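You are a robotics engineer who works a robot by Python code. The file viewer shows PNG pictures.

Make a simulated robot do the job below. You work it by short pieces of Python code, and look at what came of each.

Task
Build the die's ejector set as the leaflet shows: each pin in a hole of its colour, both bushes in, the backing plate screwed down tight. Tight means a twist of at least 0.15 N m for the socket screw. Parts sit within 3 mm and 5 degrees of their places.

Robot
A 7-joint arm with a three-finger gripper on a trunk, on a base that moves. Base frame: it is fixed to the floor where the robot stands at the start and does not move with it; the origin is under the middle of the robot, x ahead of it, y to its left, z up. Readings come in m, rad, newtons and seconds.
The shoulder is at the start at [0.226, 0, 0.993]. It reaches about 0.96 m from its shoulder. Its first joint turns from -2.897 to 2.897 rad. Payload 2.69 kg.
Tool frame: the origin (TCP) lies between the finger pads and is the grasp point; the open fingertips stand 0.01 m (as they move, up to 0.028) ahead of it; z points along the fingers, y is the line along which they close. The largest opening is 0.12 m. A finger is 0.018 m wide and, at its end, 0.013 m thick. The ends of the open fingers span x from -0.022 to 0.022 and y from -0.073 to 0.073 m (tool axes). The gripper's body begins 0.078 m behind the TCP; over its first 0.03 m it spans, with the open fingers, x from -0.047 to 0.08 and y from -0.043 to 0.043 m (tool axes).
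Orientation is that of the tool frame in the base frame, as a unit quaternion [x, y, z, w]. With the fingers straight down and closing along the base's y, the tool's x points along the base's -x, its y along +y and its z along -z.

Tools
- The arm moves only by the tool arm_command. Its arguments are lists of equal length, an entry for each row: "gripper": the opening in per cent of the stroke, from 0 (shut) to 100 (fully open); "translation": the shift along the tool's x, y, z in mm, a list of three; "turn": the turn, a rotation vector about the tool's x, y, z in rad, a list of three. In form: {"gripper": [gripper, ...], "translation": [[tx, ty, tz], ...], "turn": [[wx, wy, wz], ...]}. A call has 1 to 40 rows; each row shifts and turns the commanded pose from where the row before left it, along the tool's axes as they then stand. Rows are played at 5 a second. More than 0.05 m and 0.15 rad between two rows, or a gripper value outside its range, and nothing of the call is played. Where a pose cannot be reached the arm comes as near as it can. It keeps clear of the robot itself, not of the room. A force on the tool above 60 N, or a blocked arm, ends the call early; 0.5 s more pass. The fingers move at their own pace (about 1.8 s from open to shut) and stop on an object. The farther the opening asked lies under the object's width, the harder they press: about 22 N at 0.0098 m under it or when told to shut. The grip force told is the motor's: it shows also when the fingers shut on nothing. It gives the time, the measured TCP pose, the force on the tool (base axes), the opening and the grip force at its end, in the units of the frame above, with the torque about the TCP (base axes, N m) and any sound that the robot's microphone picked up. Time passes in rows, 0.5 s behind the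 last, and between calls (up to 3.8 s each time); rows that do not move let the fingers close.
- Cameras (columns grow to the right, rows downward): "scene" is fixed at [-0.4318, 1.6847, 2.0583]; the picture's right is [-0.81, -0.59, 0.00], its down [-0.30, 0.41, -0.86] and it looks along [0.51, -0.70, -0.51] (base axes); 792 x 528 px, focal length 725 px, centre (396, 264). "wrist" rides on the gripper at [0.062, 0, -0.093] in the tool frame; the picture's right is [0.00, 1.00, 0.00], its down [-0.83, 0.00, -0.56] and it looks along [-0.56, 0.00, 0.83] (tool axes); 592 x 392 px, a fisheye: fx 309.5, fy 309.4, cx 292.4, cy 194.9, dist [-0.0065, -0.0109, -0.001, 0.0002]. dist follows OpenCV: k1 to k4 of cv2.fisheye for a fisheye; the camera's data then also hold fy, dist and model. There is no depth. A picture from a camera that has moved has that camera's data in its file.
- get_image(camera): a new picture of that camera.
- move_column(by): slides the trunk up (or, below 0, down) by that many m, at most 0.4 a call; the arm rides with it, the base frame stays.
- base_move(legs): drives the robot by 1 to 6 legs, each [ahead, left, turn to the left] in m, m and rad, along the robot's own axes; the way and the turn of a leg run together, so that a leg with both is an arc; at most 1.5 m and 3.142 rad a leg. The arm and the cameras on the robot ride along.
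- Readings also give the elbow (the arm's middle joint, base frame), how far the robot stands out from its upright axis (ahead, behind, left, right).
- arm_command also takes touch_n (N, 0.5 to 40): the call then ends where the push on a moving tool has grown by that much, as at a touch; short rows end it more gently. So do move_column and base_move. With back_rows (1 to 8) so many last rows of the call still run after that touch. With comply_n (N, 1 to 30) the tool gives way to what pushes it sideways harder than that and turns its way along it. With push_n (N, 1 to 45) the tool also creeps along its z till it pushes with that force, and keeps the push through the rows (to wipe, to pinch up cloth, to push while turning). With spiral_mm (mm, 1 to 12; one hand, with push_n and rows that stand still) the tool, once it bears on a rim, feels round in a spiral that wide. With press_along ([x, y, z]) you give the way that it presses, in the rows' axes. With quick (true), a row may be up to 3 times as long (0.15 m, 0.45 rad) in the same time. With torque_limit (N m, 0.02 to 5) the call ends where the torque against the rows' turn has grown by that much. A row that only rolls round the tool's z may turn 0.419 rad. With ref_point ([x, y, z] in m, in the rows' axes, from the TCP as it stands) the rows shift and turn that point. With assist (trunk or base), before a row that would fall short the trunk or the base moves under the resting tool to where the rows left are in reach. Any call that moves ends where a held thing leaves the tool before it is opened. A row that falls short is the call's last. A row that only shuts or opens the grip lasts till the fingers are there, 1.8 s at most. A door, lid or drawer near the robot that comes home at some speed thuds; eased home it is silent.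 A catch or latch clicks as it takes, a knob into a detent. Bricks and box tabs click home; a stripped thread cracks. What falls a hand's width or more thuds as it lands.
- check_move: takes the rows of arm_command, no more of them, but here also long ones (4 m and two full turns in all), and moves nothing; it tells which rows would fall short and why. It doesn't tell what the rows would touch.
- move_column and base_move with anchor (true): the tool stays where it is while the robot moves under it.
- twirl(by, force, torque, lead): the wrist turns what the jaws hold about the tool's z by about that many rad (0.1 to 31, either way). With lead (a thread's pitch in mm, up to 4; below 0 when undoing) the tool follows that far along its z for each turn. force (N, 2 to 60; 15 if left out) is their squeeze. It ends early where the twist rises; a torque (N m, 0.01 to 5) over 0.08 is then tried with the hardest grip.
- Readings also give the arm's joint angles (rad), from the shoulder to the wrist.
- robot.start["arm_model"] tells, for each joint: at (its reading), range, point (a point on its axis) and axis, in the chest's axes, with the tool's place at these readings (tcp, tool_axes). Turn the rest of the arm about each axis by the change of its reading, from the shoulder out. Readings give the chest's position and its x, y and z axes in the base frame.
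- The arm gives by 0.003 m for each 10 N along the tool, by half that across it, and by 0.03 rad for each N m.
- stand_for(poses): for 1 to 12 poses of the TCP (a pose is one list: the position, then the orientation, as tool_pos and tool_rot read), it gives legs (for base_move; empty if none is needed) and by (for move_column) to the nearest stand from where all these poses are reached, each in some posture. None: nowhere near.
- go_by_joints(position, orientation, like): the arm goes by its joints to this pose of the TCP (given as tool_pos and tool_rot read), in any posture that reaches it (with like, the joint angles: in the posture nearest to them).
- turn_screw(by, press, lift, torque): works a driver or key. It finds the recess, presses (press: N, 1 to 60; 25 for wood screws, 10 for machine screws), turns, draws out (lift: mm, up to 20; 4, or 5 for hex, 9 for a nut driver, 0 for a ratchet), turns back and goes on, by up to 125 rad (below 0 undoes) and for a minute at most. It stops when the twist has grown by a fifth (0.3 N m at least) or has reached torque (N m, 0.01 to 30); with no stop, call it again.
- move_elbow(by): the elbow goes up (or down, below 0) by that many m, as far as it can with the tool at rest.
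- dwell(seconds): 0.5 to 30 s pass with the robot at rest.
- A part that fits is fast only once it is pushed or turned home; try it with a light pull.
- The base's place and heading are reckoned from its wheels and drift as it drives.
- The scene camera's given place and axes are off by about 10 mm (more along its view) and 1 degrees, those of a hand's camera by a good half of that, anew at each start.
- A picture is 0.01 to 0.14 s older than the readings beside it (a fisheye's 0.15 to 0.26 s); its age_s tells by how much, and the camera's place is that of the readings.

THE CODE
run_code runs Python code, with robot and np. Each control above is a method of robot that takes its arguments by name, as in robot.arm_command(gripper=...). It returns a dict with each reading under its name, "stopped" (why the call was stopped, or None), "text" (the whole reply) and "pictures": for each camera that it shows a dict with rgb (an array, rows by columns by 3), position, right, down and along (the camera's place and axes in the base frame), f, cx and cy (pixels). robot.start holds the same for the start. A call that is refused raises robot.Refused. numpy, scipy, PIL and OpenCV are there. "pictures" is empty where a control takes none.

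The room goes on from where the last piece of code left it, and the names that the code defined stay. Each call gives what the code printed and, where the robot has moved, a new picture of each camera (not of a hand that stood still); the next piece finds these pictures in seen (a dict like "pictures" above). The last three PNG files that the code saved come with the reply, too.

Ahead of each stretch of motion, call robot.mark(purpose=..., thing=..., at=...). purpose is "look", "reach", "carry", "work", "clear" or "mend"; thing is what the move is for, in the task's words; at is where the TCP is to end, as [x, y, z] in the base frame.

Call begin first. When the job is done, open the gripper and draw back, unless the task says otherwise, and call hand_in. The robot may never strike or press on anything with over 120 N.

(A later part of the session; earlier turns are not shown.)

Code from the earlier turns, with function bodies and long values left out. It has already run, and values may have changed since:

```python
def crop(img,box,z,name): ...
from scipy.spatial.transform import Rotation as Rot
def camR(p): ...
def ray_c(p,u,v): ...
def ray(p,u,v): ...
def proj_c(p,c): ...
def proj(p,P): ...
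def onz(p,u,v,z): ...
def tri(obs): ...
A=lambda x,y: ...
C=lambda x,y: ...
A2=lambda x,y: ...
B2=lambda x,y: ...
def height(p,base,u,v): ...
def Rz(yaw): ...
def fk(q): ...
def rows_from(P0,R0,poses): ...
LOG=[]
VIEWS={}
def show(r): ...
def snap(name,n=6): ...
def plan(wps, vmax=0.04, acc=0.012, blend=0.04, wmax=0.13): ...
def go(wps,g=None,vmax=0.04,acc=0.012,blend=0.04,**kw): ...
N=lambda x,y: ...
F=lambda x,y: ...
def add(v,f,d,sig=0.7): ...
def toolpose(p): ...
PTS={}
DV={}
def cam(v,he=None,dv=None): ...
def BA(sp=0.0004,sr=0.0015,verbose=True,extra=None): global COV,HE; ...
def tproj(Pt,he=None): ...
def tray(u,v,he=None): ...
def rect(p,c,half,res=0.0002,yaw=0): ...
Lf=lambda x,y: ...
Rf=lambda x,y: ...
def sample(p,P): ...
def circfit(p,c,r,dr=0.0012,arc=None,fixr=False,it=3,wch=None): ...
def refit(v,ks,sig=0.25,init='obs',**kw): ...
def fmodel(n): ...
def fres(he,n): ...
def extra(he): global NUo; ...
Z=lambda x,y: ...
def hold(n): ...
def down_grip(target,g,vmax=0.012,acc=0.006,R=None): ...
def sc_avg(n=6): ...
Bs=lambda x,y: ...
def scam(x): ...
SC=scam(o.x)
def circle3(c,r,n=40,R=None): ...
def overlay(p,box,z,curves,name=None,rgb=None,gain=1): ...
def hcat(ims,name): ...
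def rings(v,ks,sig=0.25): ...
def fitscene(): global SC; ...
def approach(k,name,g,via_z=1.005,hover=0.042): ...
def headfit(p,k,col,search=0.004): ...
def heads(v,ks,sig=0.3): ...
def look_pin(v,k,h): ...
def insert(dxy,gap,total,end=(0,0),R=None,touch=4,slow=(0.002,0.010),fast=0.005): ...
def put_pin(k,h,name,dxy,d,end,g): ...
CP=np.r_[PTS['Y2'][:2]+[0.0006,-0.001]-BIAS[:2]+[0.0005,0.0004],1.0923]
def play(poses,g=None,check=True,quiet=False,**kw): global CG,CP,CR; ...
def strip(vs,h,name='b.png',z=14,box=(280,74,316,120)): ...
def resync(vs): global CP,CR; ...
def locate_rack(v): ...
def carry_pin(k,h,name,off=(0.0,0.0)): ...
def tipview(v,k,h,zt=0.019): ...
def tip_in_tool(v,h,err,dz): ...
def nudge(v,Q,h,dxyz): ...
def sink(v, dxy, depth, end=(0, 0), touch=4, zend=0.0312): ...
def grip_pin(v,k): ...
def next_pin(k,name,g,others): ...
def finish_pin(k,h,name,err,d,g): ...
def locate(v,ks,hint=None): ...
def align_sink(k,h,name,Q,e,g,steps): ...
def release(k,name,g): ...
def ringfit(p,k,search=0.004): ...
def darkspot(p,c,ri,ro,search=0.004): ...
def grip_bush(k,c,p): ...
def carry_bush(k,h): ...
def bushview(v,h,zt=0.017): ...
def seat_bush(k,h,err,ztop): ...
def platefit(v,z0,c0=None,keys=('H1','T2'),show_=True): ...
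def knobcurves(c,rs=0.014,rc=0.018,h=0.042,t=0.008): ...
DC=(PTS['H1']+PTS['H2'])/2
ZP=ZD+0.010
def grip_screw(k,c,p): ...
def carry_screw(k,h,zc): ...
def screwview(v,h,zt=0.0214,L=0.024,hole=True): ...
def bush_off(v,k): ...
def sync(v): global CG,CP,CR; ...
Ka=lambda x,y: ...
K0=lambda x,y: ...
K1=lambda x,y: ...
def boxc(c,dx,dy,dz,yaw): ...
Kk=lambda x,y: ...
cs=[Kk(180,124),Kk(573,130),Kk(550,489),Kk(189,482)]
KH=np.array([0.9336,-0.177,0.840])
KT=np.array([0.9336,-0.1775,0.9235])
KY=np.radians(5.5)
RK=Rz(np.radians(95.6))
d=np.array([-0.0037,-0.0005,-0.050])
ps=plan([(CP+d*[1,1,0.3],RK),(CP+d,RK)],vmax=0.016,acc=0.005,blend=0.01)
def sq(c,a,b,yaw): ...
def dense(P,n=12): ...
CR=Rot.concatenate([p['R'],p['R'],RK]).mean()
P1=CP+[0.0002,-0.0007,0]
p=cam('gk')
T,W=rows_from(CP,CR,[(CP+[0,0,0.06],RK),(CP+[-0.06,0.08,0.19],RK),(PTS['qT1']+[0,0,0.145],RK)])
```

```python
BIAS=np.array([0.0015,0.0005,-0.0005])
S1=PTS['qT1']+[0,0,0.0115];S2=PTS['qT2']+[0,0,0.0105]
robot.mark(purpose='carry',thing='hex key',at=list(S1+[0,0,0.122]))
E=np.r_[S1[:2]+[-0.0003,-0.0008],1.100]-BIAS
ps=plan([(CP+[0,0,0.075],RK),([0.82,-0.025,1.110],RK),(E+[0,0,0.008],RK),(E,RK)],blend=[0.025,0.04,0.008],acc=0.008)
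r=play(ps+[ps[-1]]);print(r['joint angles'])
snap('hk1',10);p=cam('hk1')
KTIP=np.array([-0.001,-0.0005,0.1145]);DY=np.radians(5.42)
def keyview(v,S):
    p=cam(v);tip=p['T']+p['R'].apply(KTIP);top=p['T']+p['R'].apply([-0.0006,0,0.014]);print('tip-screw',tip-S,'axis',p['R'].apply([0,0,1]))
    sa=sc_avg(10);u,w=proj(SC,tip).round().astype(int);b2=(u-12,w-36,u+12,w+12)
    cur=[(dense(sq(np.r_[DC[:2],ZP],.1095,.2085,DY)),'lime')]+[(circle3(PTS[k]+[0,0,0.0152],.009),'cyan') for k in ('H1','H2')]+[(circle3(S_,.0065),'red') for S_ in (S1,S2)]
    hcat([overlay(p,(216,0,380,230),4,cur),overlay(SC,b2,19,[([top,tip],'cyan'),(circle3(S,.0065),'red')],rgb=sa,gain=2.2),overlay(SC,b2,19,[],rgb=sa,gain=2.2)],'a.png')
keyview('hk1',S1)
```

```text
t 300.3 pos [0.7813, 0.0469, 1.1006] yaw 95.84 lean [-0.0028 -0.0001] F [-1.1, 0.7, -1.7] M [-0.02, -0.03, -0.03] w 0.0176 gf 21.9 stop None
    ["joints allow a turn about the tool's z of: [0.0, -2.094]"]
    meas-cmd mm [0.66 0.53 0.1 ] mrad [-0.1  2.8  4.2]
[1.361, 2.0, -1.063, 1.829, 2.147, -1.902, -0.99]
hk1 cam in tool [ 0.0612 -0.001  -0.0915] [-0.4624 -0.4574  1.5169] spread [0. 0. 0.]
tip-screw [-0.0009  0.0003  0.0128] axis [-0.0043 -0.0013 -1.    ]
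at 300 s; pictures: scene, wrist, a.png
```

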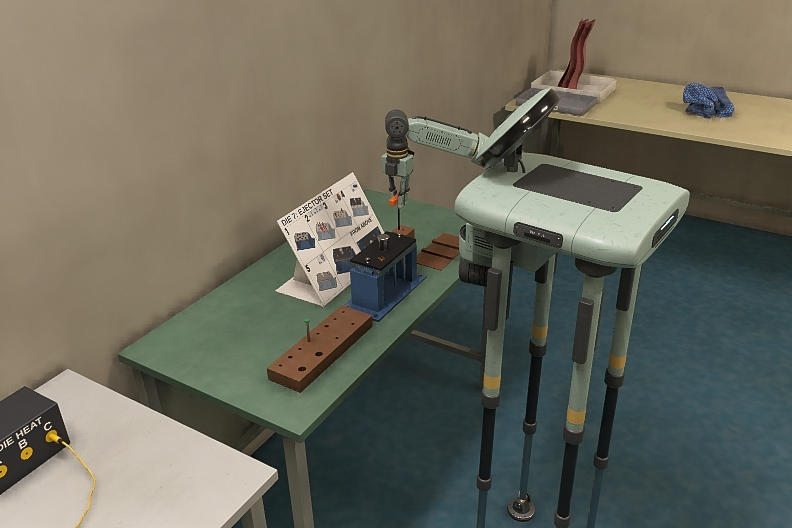

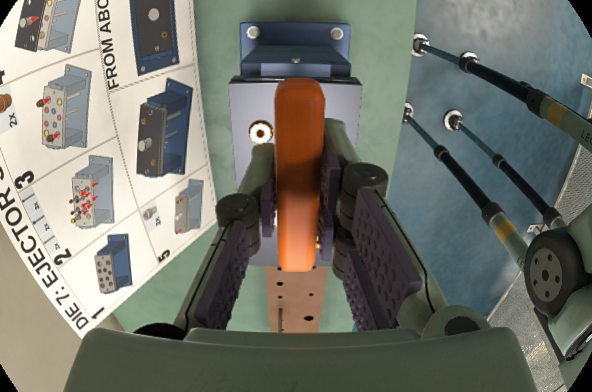

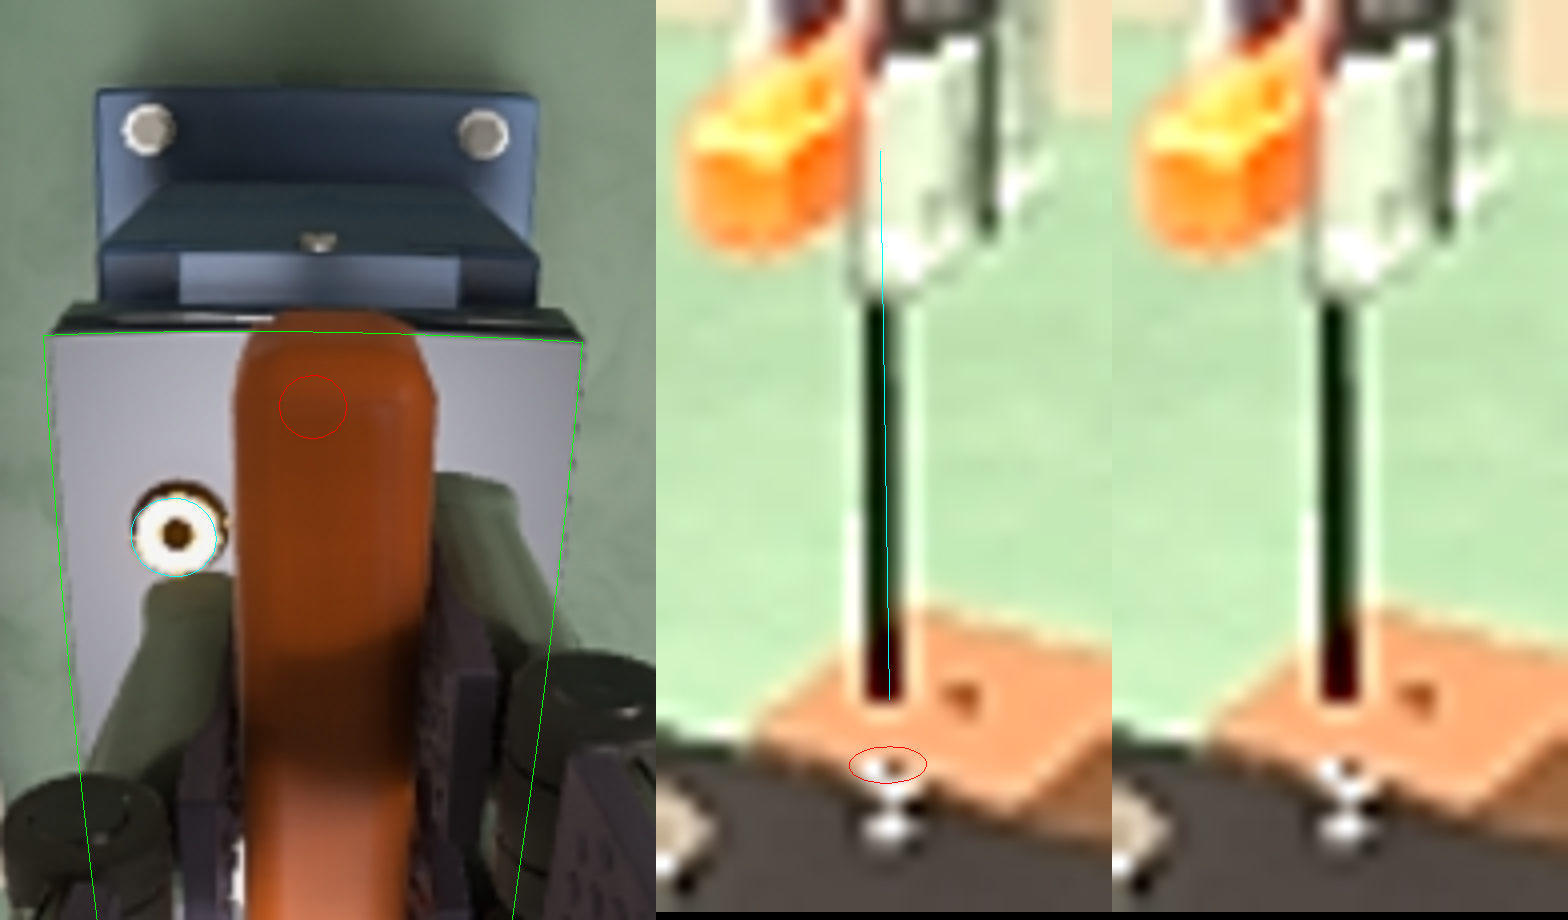

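```python
def spin_ok(shift,a):
    T,W=rows_from(CP,CR,[(CP+shift,CR)]);n=int(abs(a)/0.35)+1
    return robot.check_move(gripper=[0]*(n+1),translation=T+[[0,0,0]]*n,turn=W+[[0,0,a/n]]*n)['text']
for sh in ([0,0,-0.017],[0.04,0,-0.017],[0,0.06,-0.017],[0,0.12,-0.017],[0,0.18,-0.017],[-0.017,0.182,-0.017],[-0.017,0.30,-0.017]):
    print(sh,spin_ok(np.array(sh),3.1),'|',spin_ok(np.array(sh),-2.0))
```

```text
[0, 0, -0.017] every row is in reach | every row is in reach
[0.04, 0, -0.017] every row is in reach | every row is in reach
[0, 0.06, -0.017] every row is in reach | every row is in reach
[0, 0.12, -0.017] every row is in reach | every row is in reach
[0, 0.18, -0.017] every row is in reach | every row is in reach
[-0.017, 0.182, -0.017] every row is in reach | every row is in reach
[-0.017, 0.3, -0.017] every row is in reach | every row is in reach
at 300 s; pictures: scene, wrist
```

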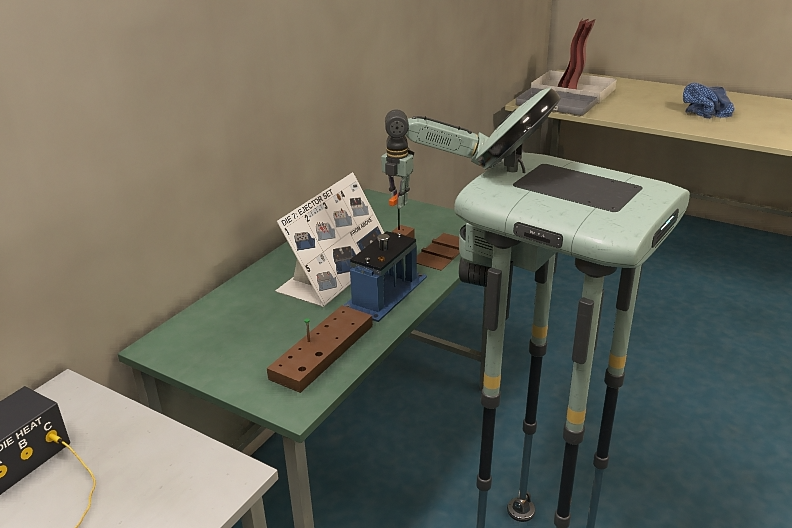

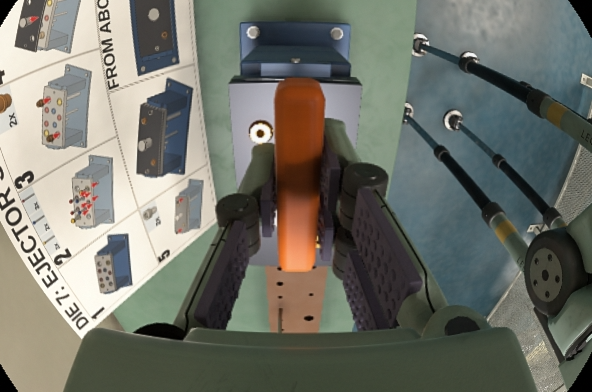

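```python
robot.mark(purpose='carry',thing='hex key',at=list(S1+[0,0,0.121]))
r=robot.base_move(legs=[[0,-0.18,0]],anchor=True);LOG.append(r);print(r['text'])
snap('hk1b',10);keyview('hk1b',S1);b=bush_off('hk1b','H1')
```

```text
t: 304.5
tool_pos: [0.7838, 0.0495, 1.0999]
tool_rot: [0.743, -0.669, -0.001, 0.003]
contact_force: [-0.4, 0.8, -1.2]
moment: [-0.01, -0.01, -0.04]
width: 0.0176
grip_force: 21.9
joint angles: [1.023, 2.166, -1.129, 1.868, 2.279, -1.749, -0.62]
elbow: [0.5857, -0.2434, 1.2487]
trunk travel left (down, up): [-0.613, 0.0]
robot x, y, heading: [0.1806, -0.0123, 0.001]
stands out: [0.652, 0.306, 0.306, 0.306]
chest position: [0.307, -0.0122, 1.0355]
chest axes: [[1.0, 0.0055, -0.0001], [-0.0055, 1.0, -0.0004], [0.0001, 0.0004, 1.0]]
hk1b cam in tool [ 0.0626  0.0003 -0.0916] [-0.4603 -0.4633  1.5187] spread [0. 0. 0.]
tip-screw [0.0012 0.0022 0.0123] axis [-0.0051 -0.0029 -1.    ]
hk1b H1 [1.48 3.88 0.  ] [1.35 3.47 0.  ] 3.35 8.94
at 305 s; pictures: scene, wrist, a.png
```

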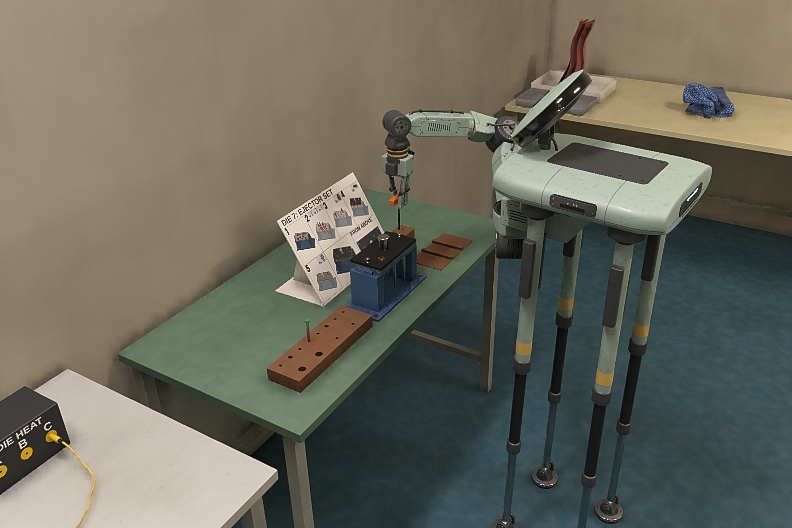

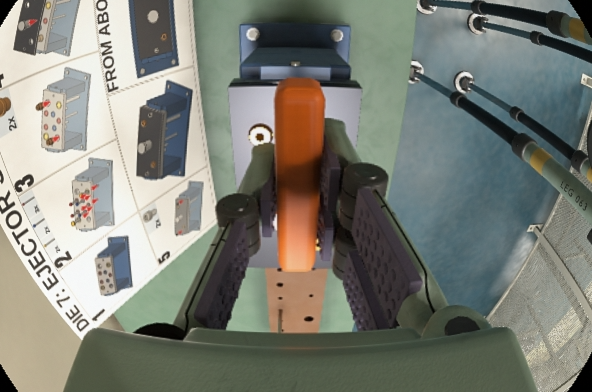

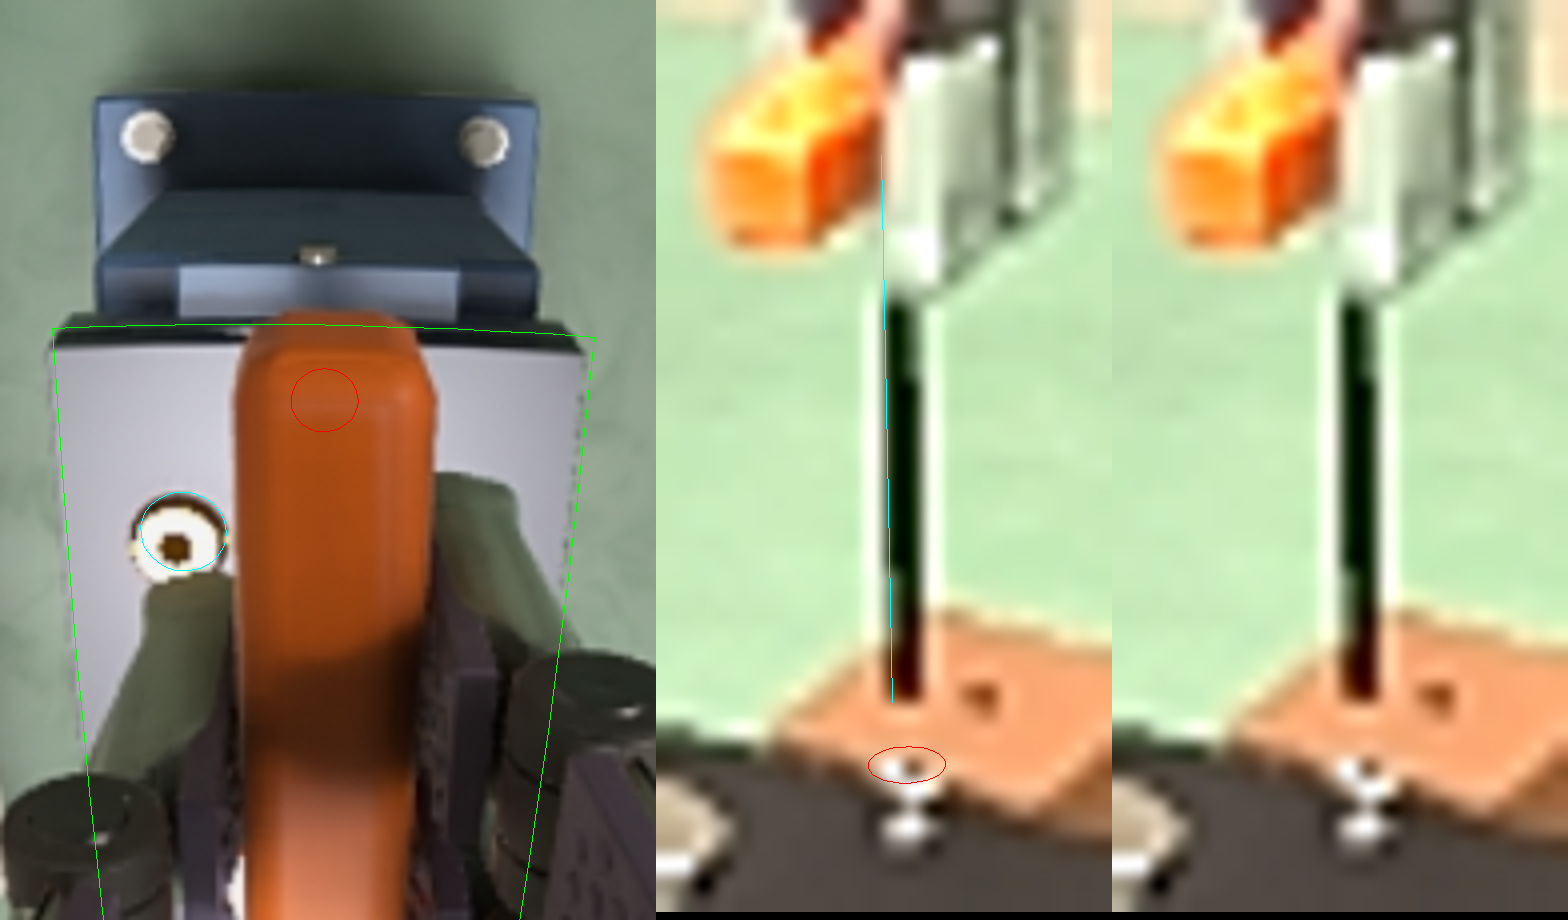

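```python
BIAS=np.zeros(3);sync('hk1b');CG=0
KTIP=np.array([-0.0013,-0.0012,0.114])
tipw=CP+CR.apply(KTIP)+[-0.0003,0.0007,-0.007];P1=tipw-RK.apply(KTIP)
r=play([((CP+P1)/2,RK),(P1,RK),(P1,RK)]);print(r['joint angles'])
def fixview(v,k):
    DV[v]=np.zeros(6);p=cam(v);B=PTS[k]+[0,0,0.0152];c,r_,e=darkspot(p,B+OFF,0.0037,0.008,search=0.005);c2,r2,e2=circfit(p,c,0.009,dr=0.0008,wch=[-1,-1,0])
    b=(c+c2)/2-B;print('bush off',b,r_,r2);DV[v]=np.r_[-b,0,0,0]
OFF=np.array([0.0014,0.0037,0])
snap('nk1',10);fixview('nk1','H1');keyview('nk1',S1)
```

```text
t 305.3 pos [0.7825, 0.0495, 1.0932] yaw 95.43 lean [0.0027 0.003 ] F [-0.7, 0.3, -0.2] M [0.0, 0.0, 0.0] w 0.0176 gf 22.0 stop None
    ["joints allow a turn about the tool's z of: [3.491, -2.443]"]
    meas-cmd mm [-0.42  0.02  0.73] mrad [ 3.  -2.7 -3. ]
[0.997, 2.103, -1.105, 1.888, 2.234, -1.777, -0.569]
nk1 cam in tool [ 0.0629 -0.0007 -0.0932] [-0.4615 -0.4573  1.5148] spread [0. 0. 0.]
bush off [0.0002 0.0025 0.    ] 0.003292205084539492 0.009045328404714609
tip-screw [0.0014 0.0003 0.0068] axis [ 0.0017  0.0016 -1.    ]
at 305 s; pictures: scene, wrist, a.png
```

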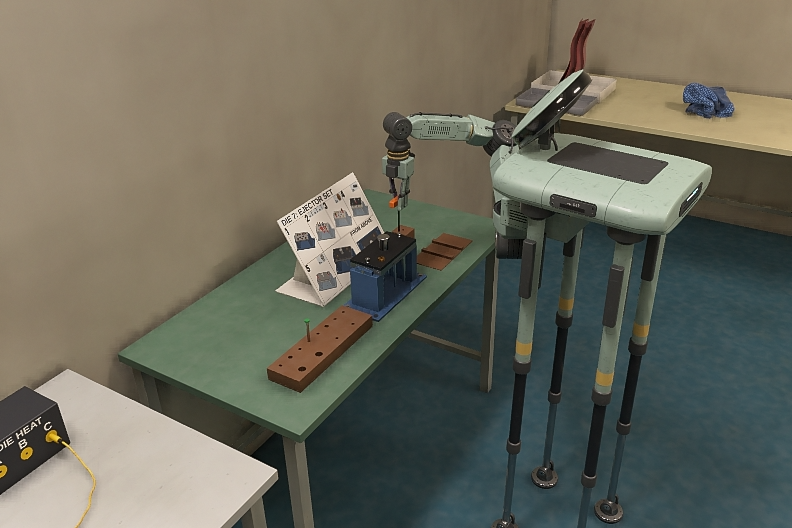

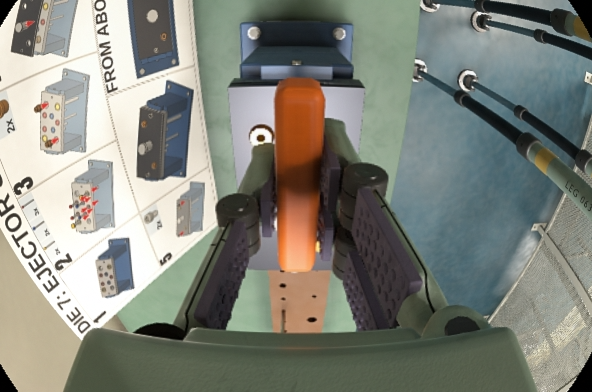

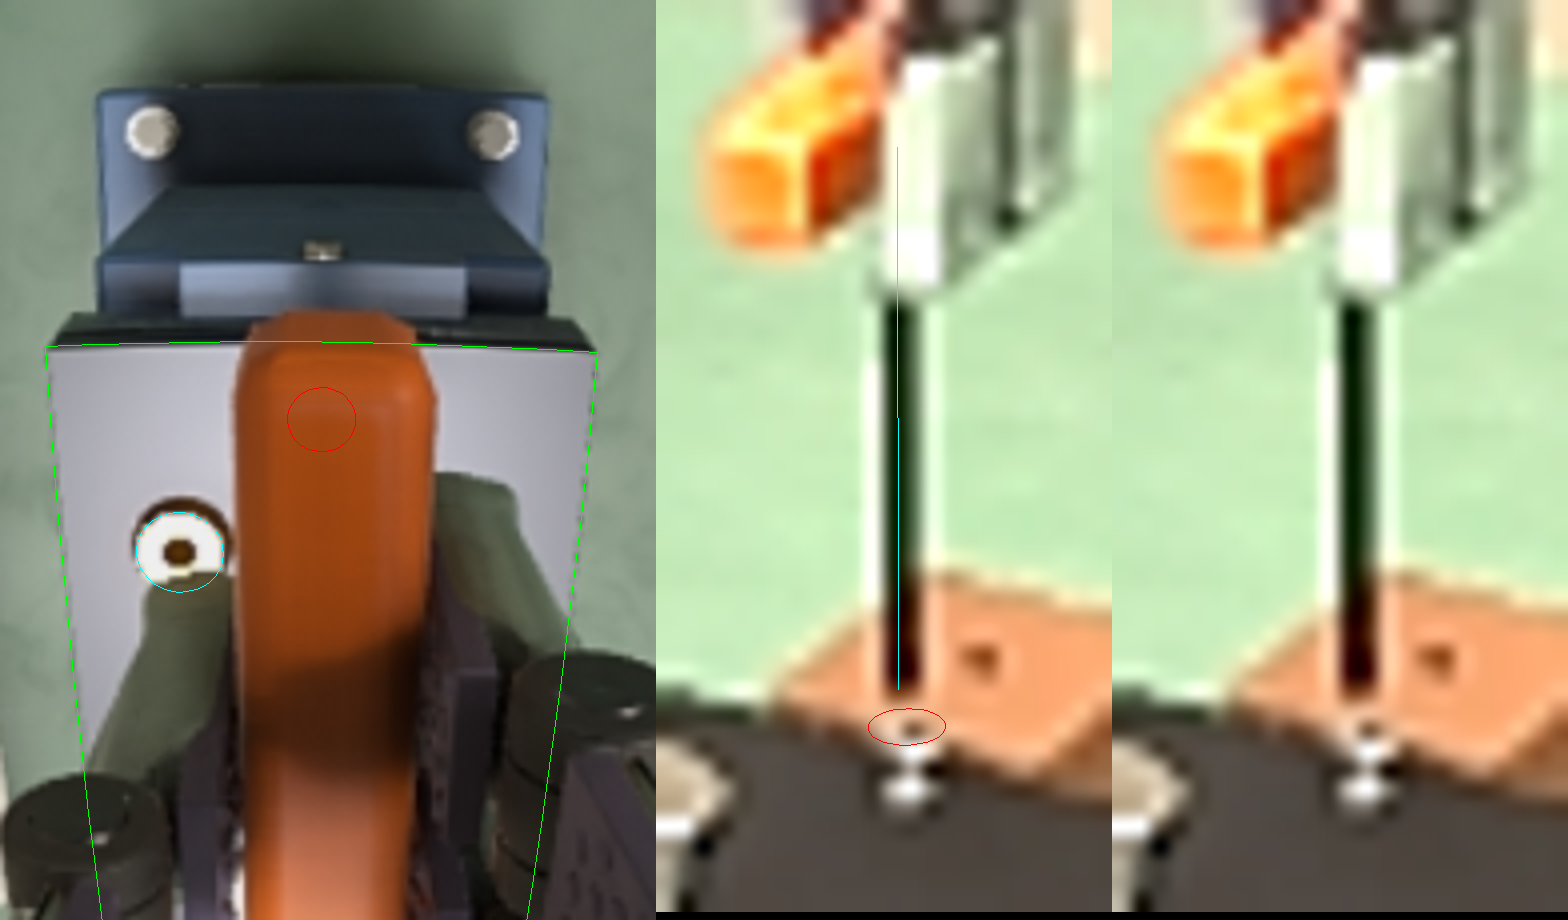

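```python
robot.mark(purpose='work',thing='socket screw, with the hex key',at=list(S1+[0,0,0.107]))
r=robot.turn_screw(by=30,press=10,lift=5,torque=0.28);LOG.append(r);print(r['text'])
snap('ts1',8);crop(VIEWS['ts1']['rgb'],(146,0,446,300),3,'a.png');crop(sc_avg(),(365,175,435,260),11,'b.png')
```

```text
t: 365.8
tool_pos: [0.7827, 0.0491, 1.0791]
tool_rot: [-0.125, 0.992, 0.004, 0.009]
contact_force: [0.9, 0.2, -1.2]
moment: [0.02, 0.02, 0.02]
width: 0.0176
grip_force: 21.7
joint angles: [1.033, 2.124, -1.134, 1.932, 2.239, -1.705, 0.831]
elbow: [0.5905, -0.2526, 1.2368]
trunk travel left (down, up): [-0.613, 0.0]
robot x, y, heading: [0.1806, -0.0124, 0.001]
stands out: [0.649, 0.306, 0.306, 0.311]
chest position: [0.3073, -0.0145, 1.0363]
chest axes: [[1.0, 0.0054, -0.0002], [-0.0054, 1.0, 0.0002], [0.0002, -0.0002, 1.0]]
turned: 11.659
stopped: the twist has grown
ts1 cam in tool [ 0.0621 -0.0013 -0.0927] [-0.4634 -0.4582  1.5163] spread [0. 0. 0.]
at 366 s; pictures: scene, wrist, a.png, b.png
```

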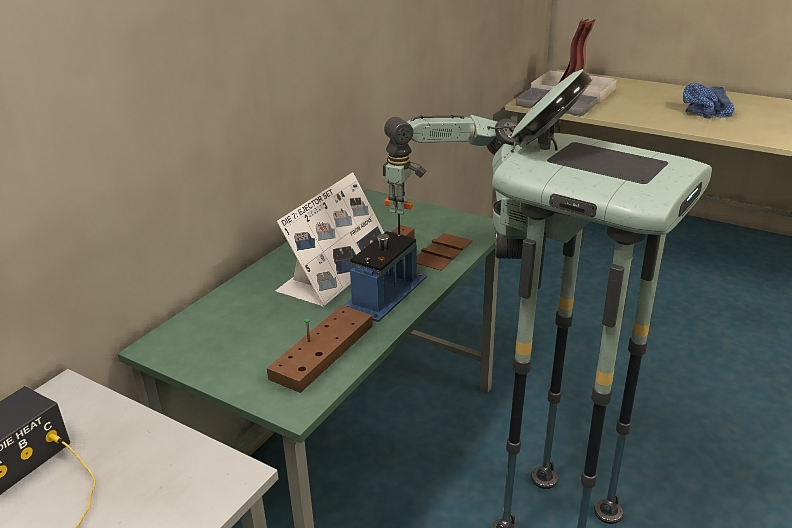

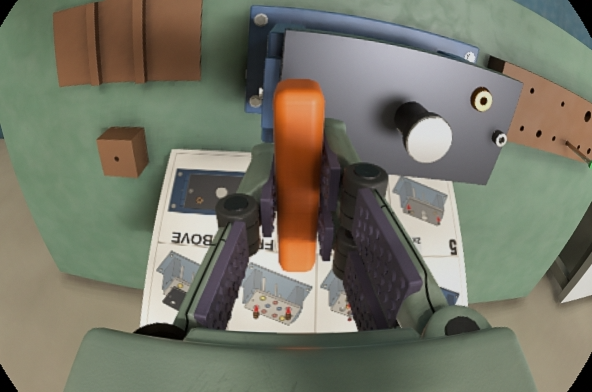

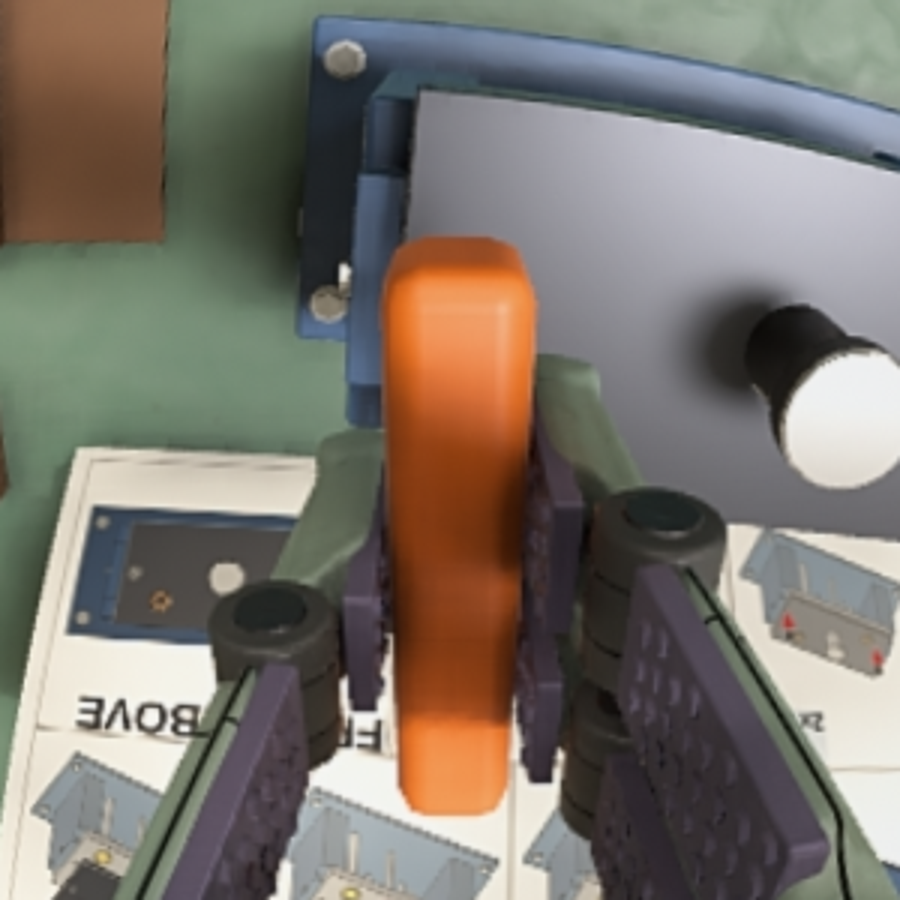

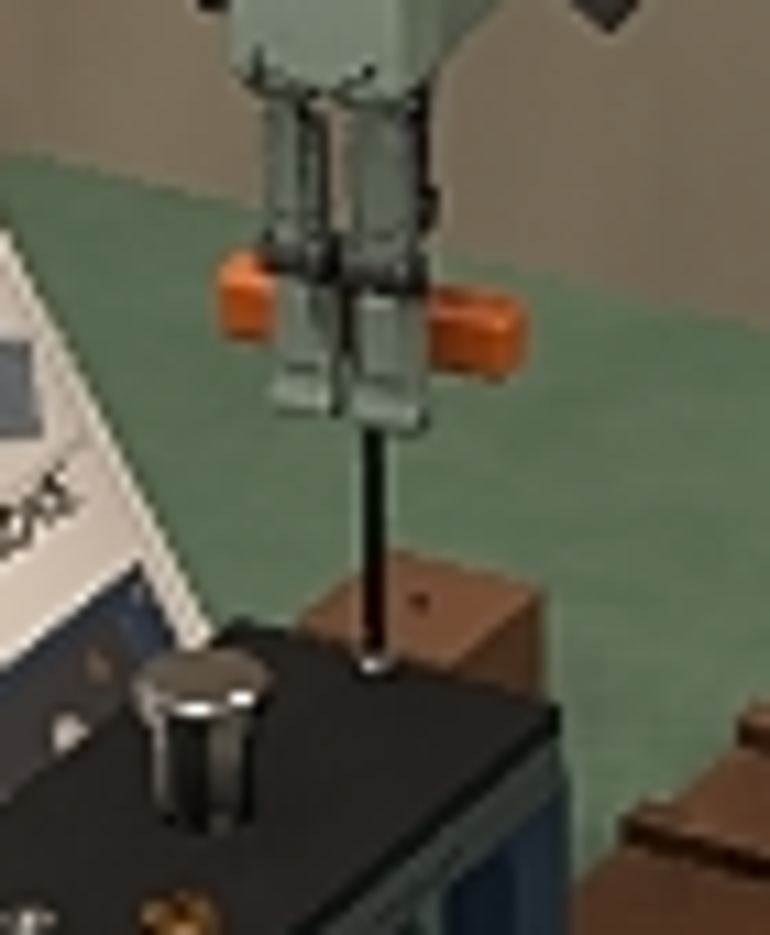

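```python
def snug(n=14,step=0.015,lim=0.24):
    r=robot.arm_command(gripper=[0]*n,translation=[[0,0,0.0]]*n,turn=[[0,0,step]]*n,torque_limit=lim);LOG.append(r);show(r);return r
r=snug()
snap('ts1b',6)
```

```text
t 368.9 pos [0.7827, 0.0495, 1.0793] yaw 4.93 lean [0.0177 0.0068] F [0.4, 0.2, 0.8] M [-0.02, 0.0, 0.11] w 0.0176 gf 21.8 stop stopped in row 14: the torque grew by the amount asked; the commanded pose is now the measured one
    ["joints allow a turn about the tool's z of: [1.92, -4.189]", 'stopped in row 14: the torque grew by the amount asked; the commanded pose is now the measured one']
ts1b cam in tool [ 0.0615 -0.0014 -0.0923] [-0.4612 -0.4602  1.5187] spread [0. 0. 0.]
at 369 s; pictures: scene, wrist
```

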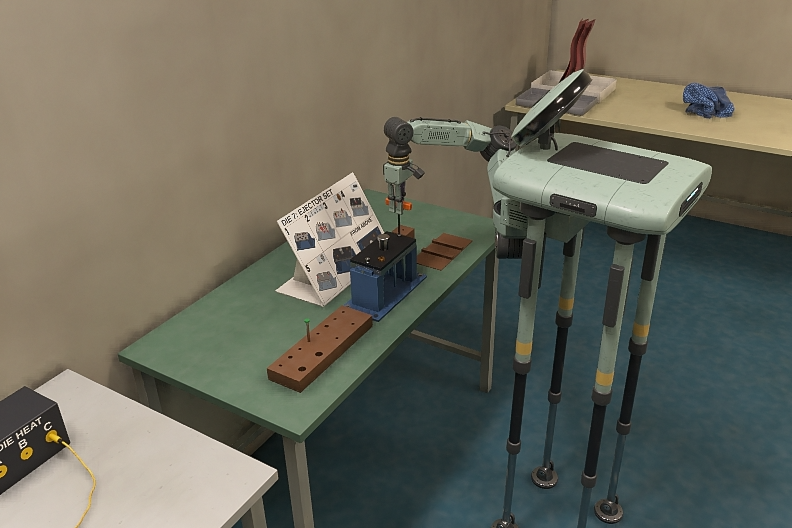

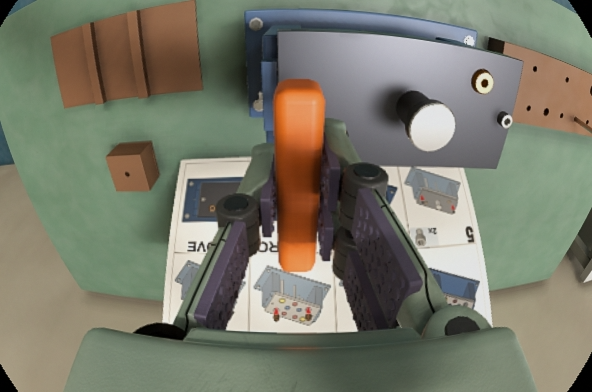

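```python
sync('ts1b');CG=0
robot.mark(purpose='carry',thing='hex key',at=list(S2+[0,0,0.122]))
OFF=np.array([0.0008,0.003,0])
Rb=CR*Rot.from_rotvec([0,0,-0.05]);up=lambda h:CP-CR.apply([0,0,h])
first=[(up(0.0005),Rb),(up(0.004),Rb),(up(0.010),Rb)]
E=S2+OFF+[0,0,0.008]-RK.apply(KTIP)
CP0,CR0=CP,CR;CP,CR=first[-1]
ps=plan([(np.r_[CP[:2],1.134],Rz(np.radians(15))),(np.r_[E[:2],1.134],RK),(E,RK)],blend=[0.04,0.03],acc=0.009)
CP,CR=CP0,CR0
print(min(p_[0][2]-0.114 for p_ in ps if abs(p_[0][1]-0.142)<0.04))
r=play(first+ps+[ps[-1]]);print(r['joint angles'])
snap('hk2',10);fixview('hk2','H2');keyview('hk2',S2)
hcat([overlay(cam(v),(260,65,340,285),4,[]) for v in ('gk','hk1','hk2')],'b.png')
```

```text
1.0199999999999998
t 373.5 pos [0.765, 0.2316, 1.0955] yaw 95.27 lean [-0.0015  0.0013] F [-0.5, -0.4, -0.9] M [-0.01, -0.03, 0.0] w 0.0176 gf 21.2 stop None
    ["joints allow a turn about the tool's z of: [3.142, -2.793]"]
    meas-cmd mm [ 0.11 -0.09  1.8 ] mrad [ 1.3  1.5 -5.8]
[0.346, 1.925, -1.082, 1.719, 2.03, -1.962, -0.101]
hk2 cam in tool [ 0.0617 -0.0015 -0.0913] [-0.4648 -0.4604  1.5164] spread [0. 0. 0.]
bush off [-0.0003  0.0018  0.    ] 0.0036720322672599676 0.00885946358278548
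tip-screw [0.0015 0.0015 0.0092] axis [-0.003  0.002 -1.   ]
at 374 s; pictures: scene, wrist, a.png, b.png
```

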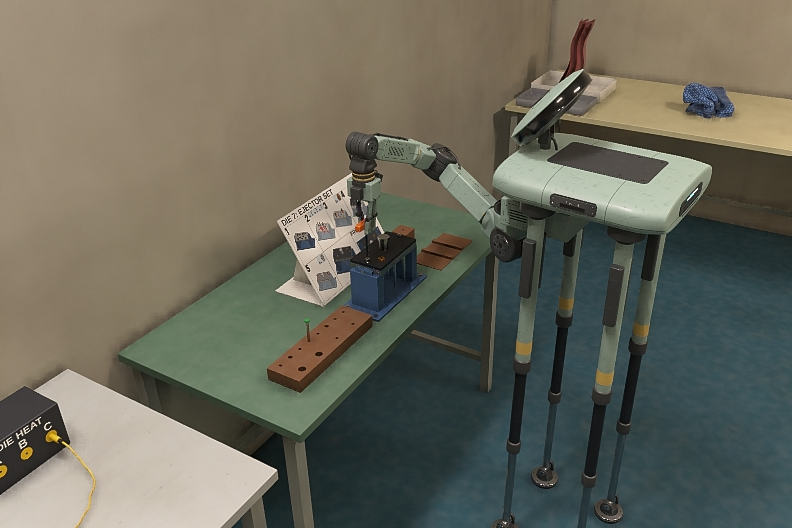

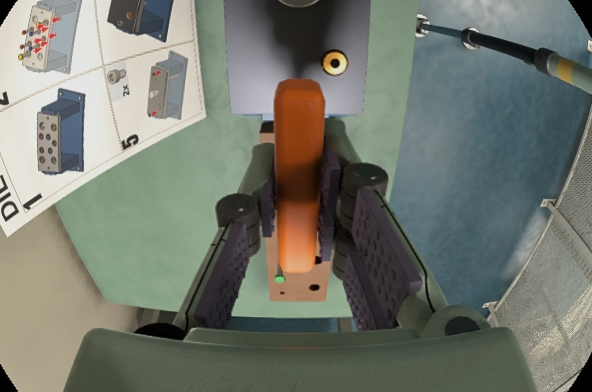

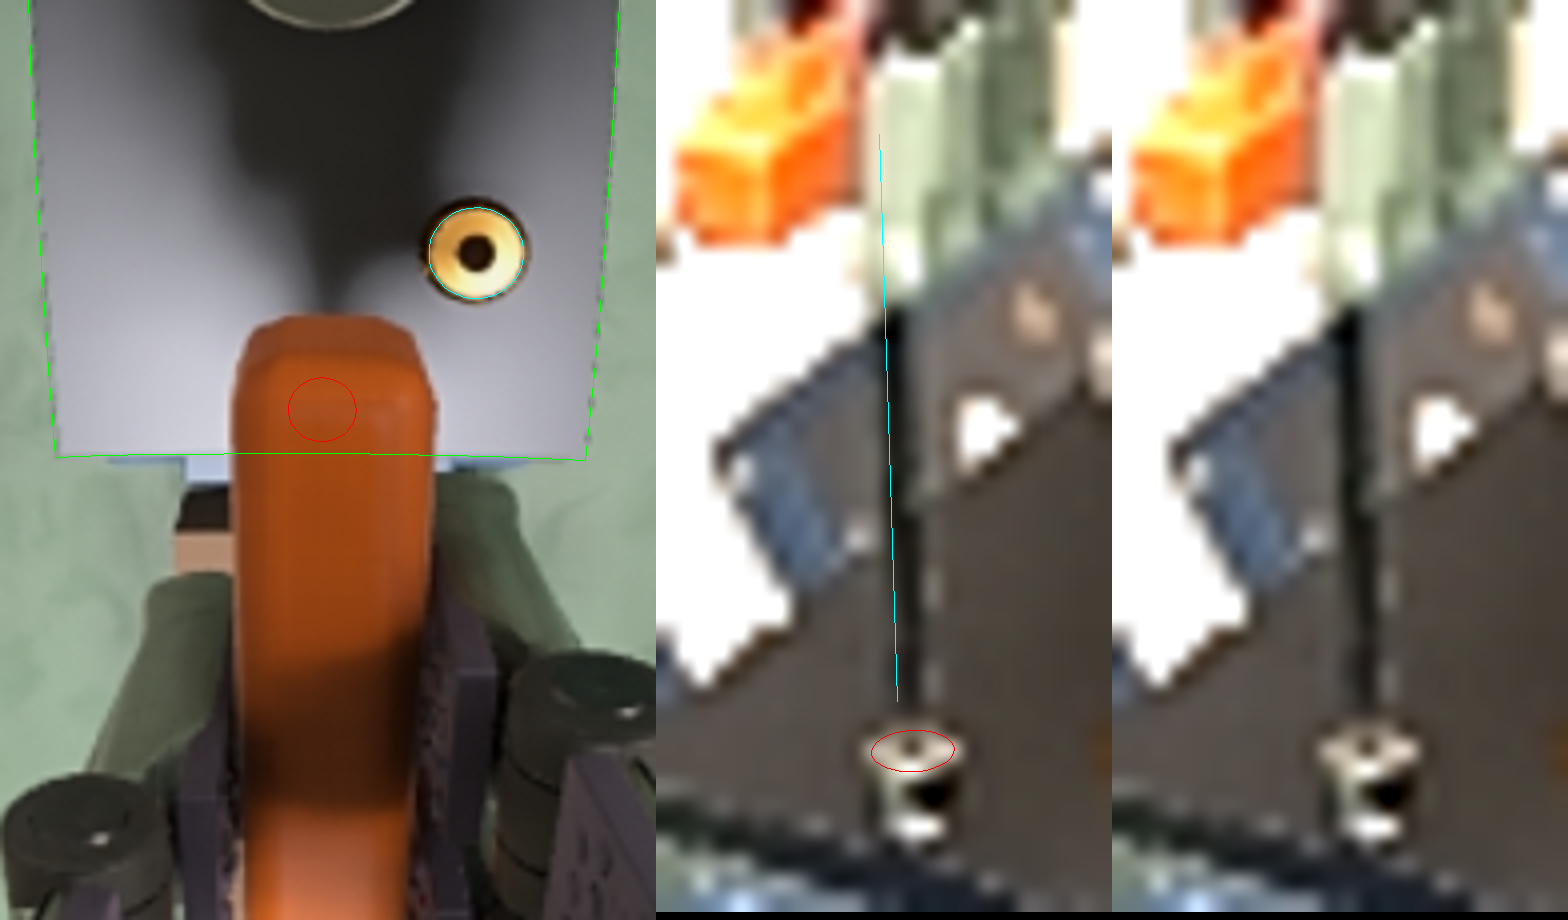

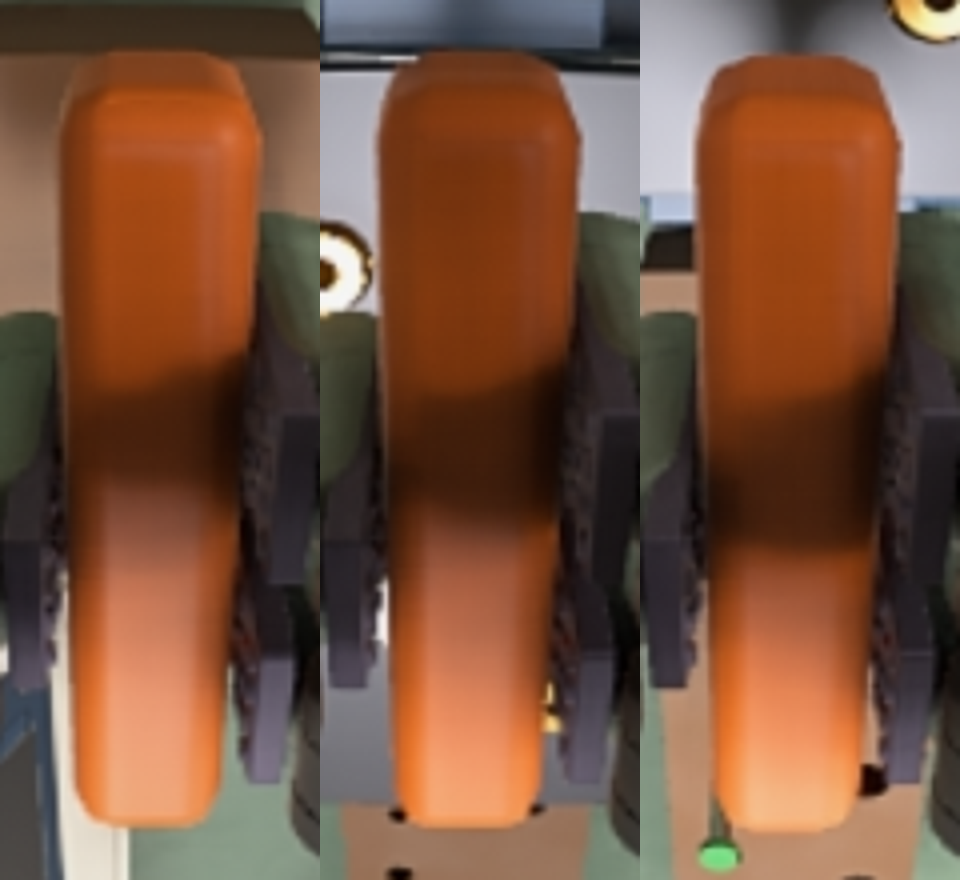

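```python
KTIP=np.array([0.0002,-0.0003,0.113])
r=play([(CP+[-0.0003,-0.0002,-0.002],CR),(CP+[-0.0004,-0.0002,-0.004],CR)])
robot.mark(purpose='work',thing='socket screw, with the hex key',at=list(S2+[0,0,0.107]))
r=robot.turn_screw(by=30,press=10,lift=5,torque=0.28);LOG.append(r);print(r['text'])
snap('ts2',8);crop(VIEWS['ts2']['rgb'],(146,0,446,300),3,'a.png');crop(sc_avg(),(335,200,415,285),11,'b.png')
```

```text
t 374.2 pos [0.7644, 0.2297, 1.0894] yaw 95.27 lean [-0.0015  0.0013] F [0.5, 1.3, 0.1] M [0.01, -0.02, 0.02] w 0.0176 gf 21.6 stop None
    ["joints allow a turn about the tool's z of: [3.142, -2.793]"]
    meas-cmd mm [-0.09 -1.79 -0.3 ] mrad [ 1.3  1.5 -5.8]
t: 442.2
tool_pos: [0.7652, 0.2329, 1.0908]
tool_rot: [0.424, 0.906, -0.001, 0.01]
contact_force: [0.4, 0.3, -0.5]
moment: [-0.01, 0.0, 0.01]
width: 0.0176
grip_force: 21.7
joint angles: [0.463, 2.173, -1.267, 1.74, 2.206, -1.724, 2.299]
elbow: [0.6848, -0.1092, 1.2499]
trunk travel left (down, up): [-0.615, -0.002]
robot x, y, heading: [0.1806, -0.0124, 0.001]
stands out: [0.633, 0.306, 0.319, 0.306]
chest position: [0.3079, -0.0143, 1.0371]
chest axes: [[1.0, 0.0055, -0.0001], [-0.0055, 1.0, 0.0], [0.0001, 0.0, 1.0]]
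turned: 4.904
ts2 cam in tool [ 0.059  -0.0004 -0.0919] [-0.4603 -0.4585  1.516 ] spread [0. 0. 0.]
at 442 s; pictures: scene, wrist, a.png, b.png
```

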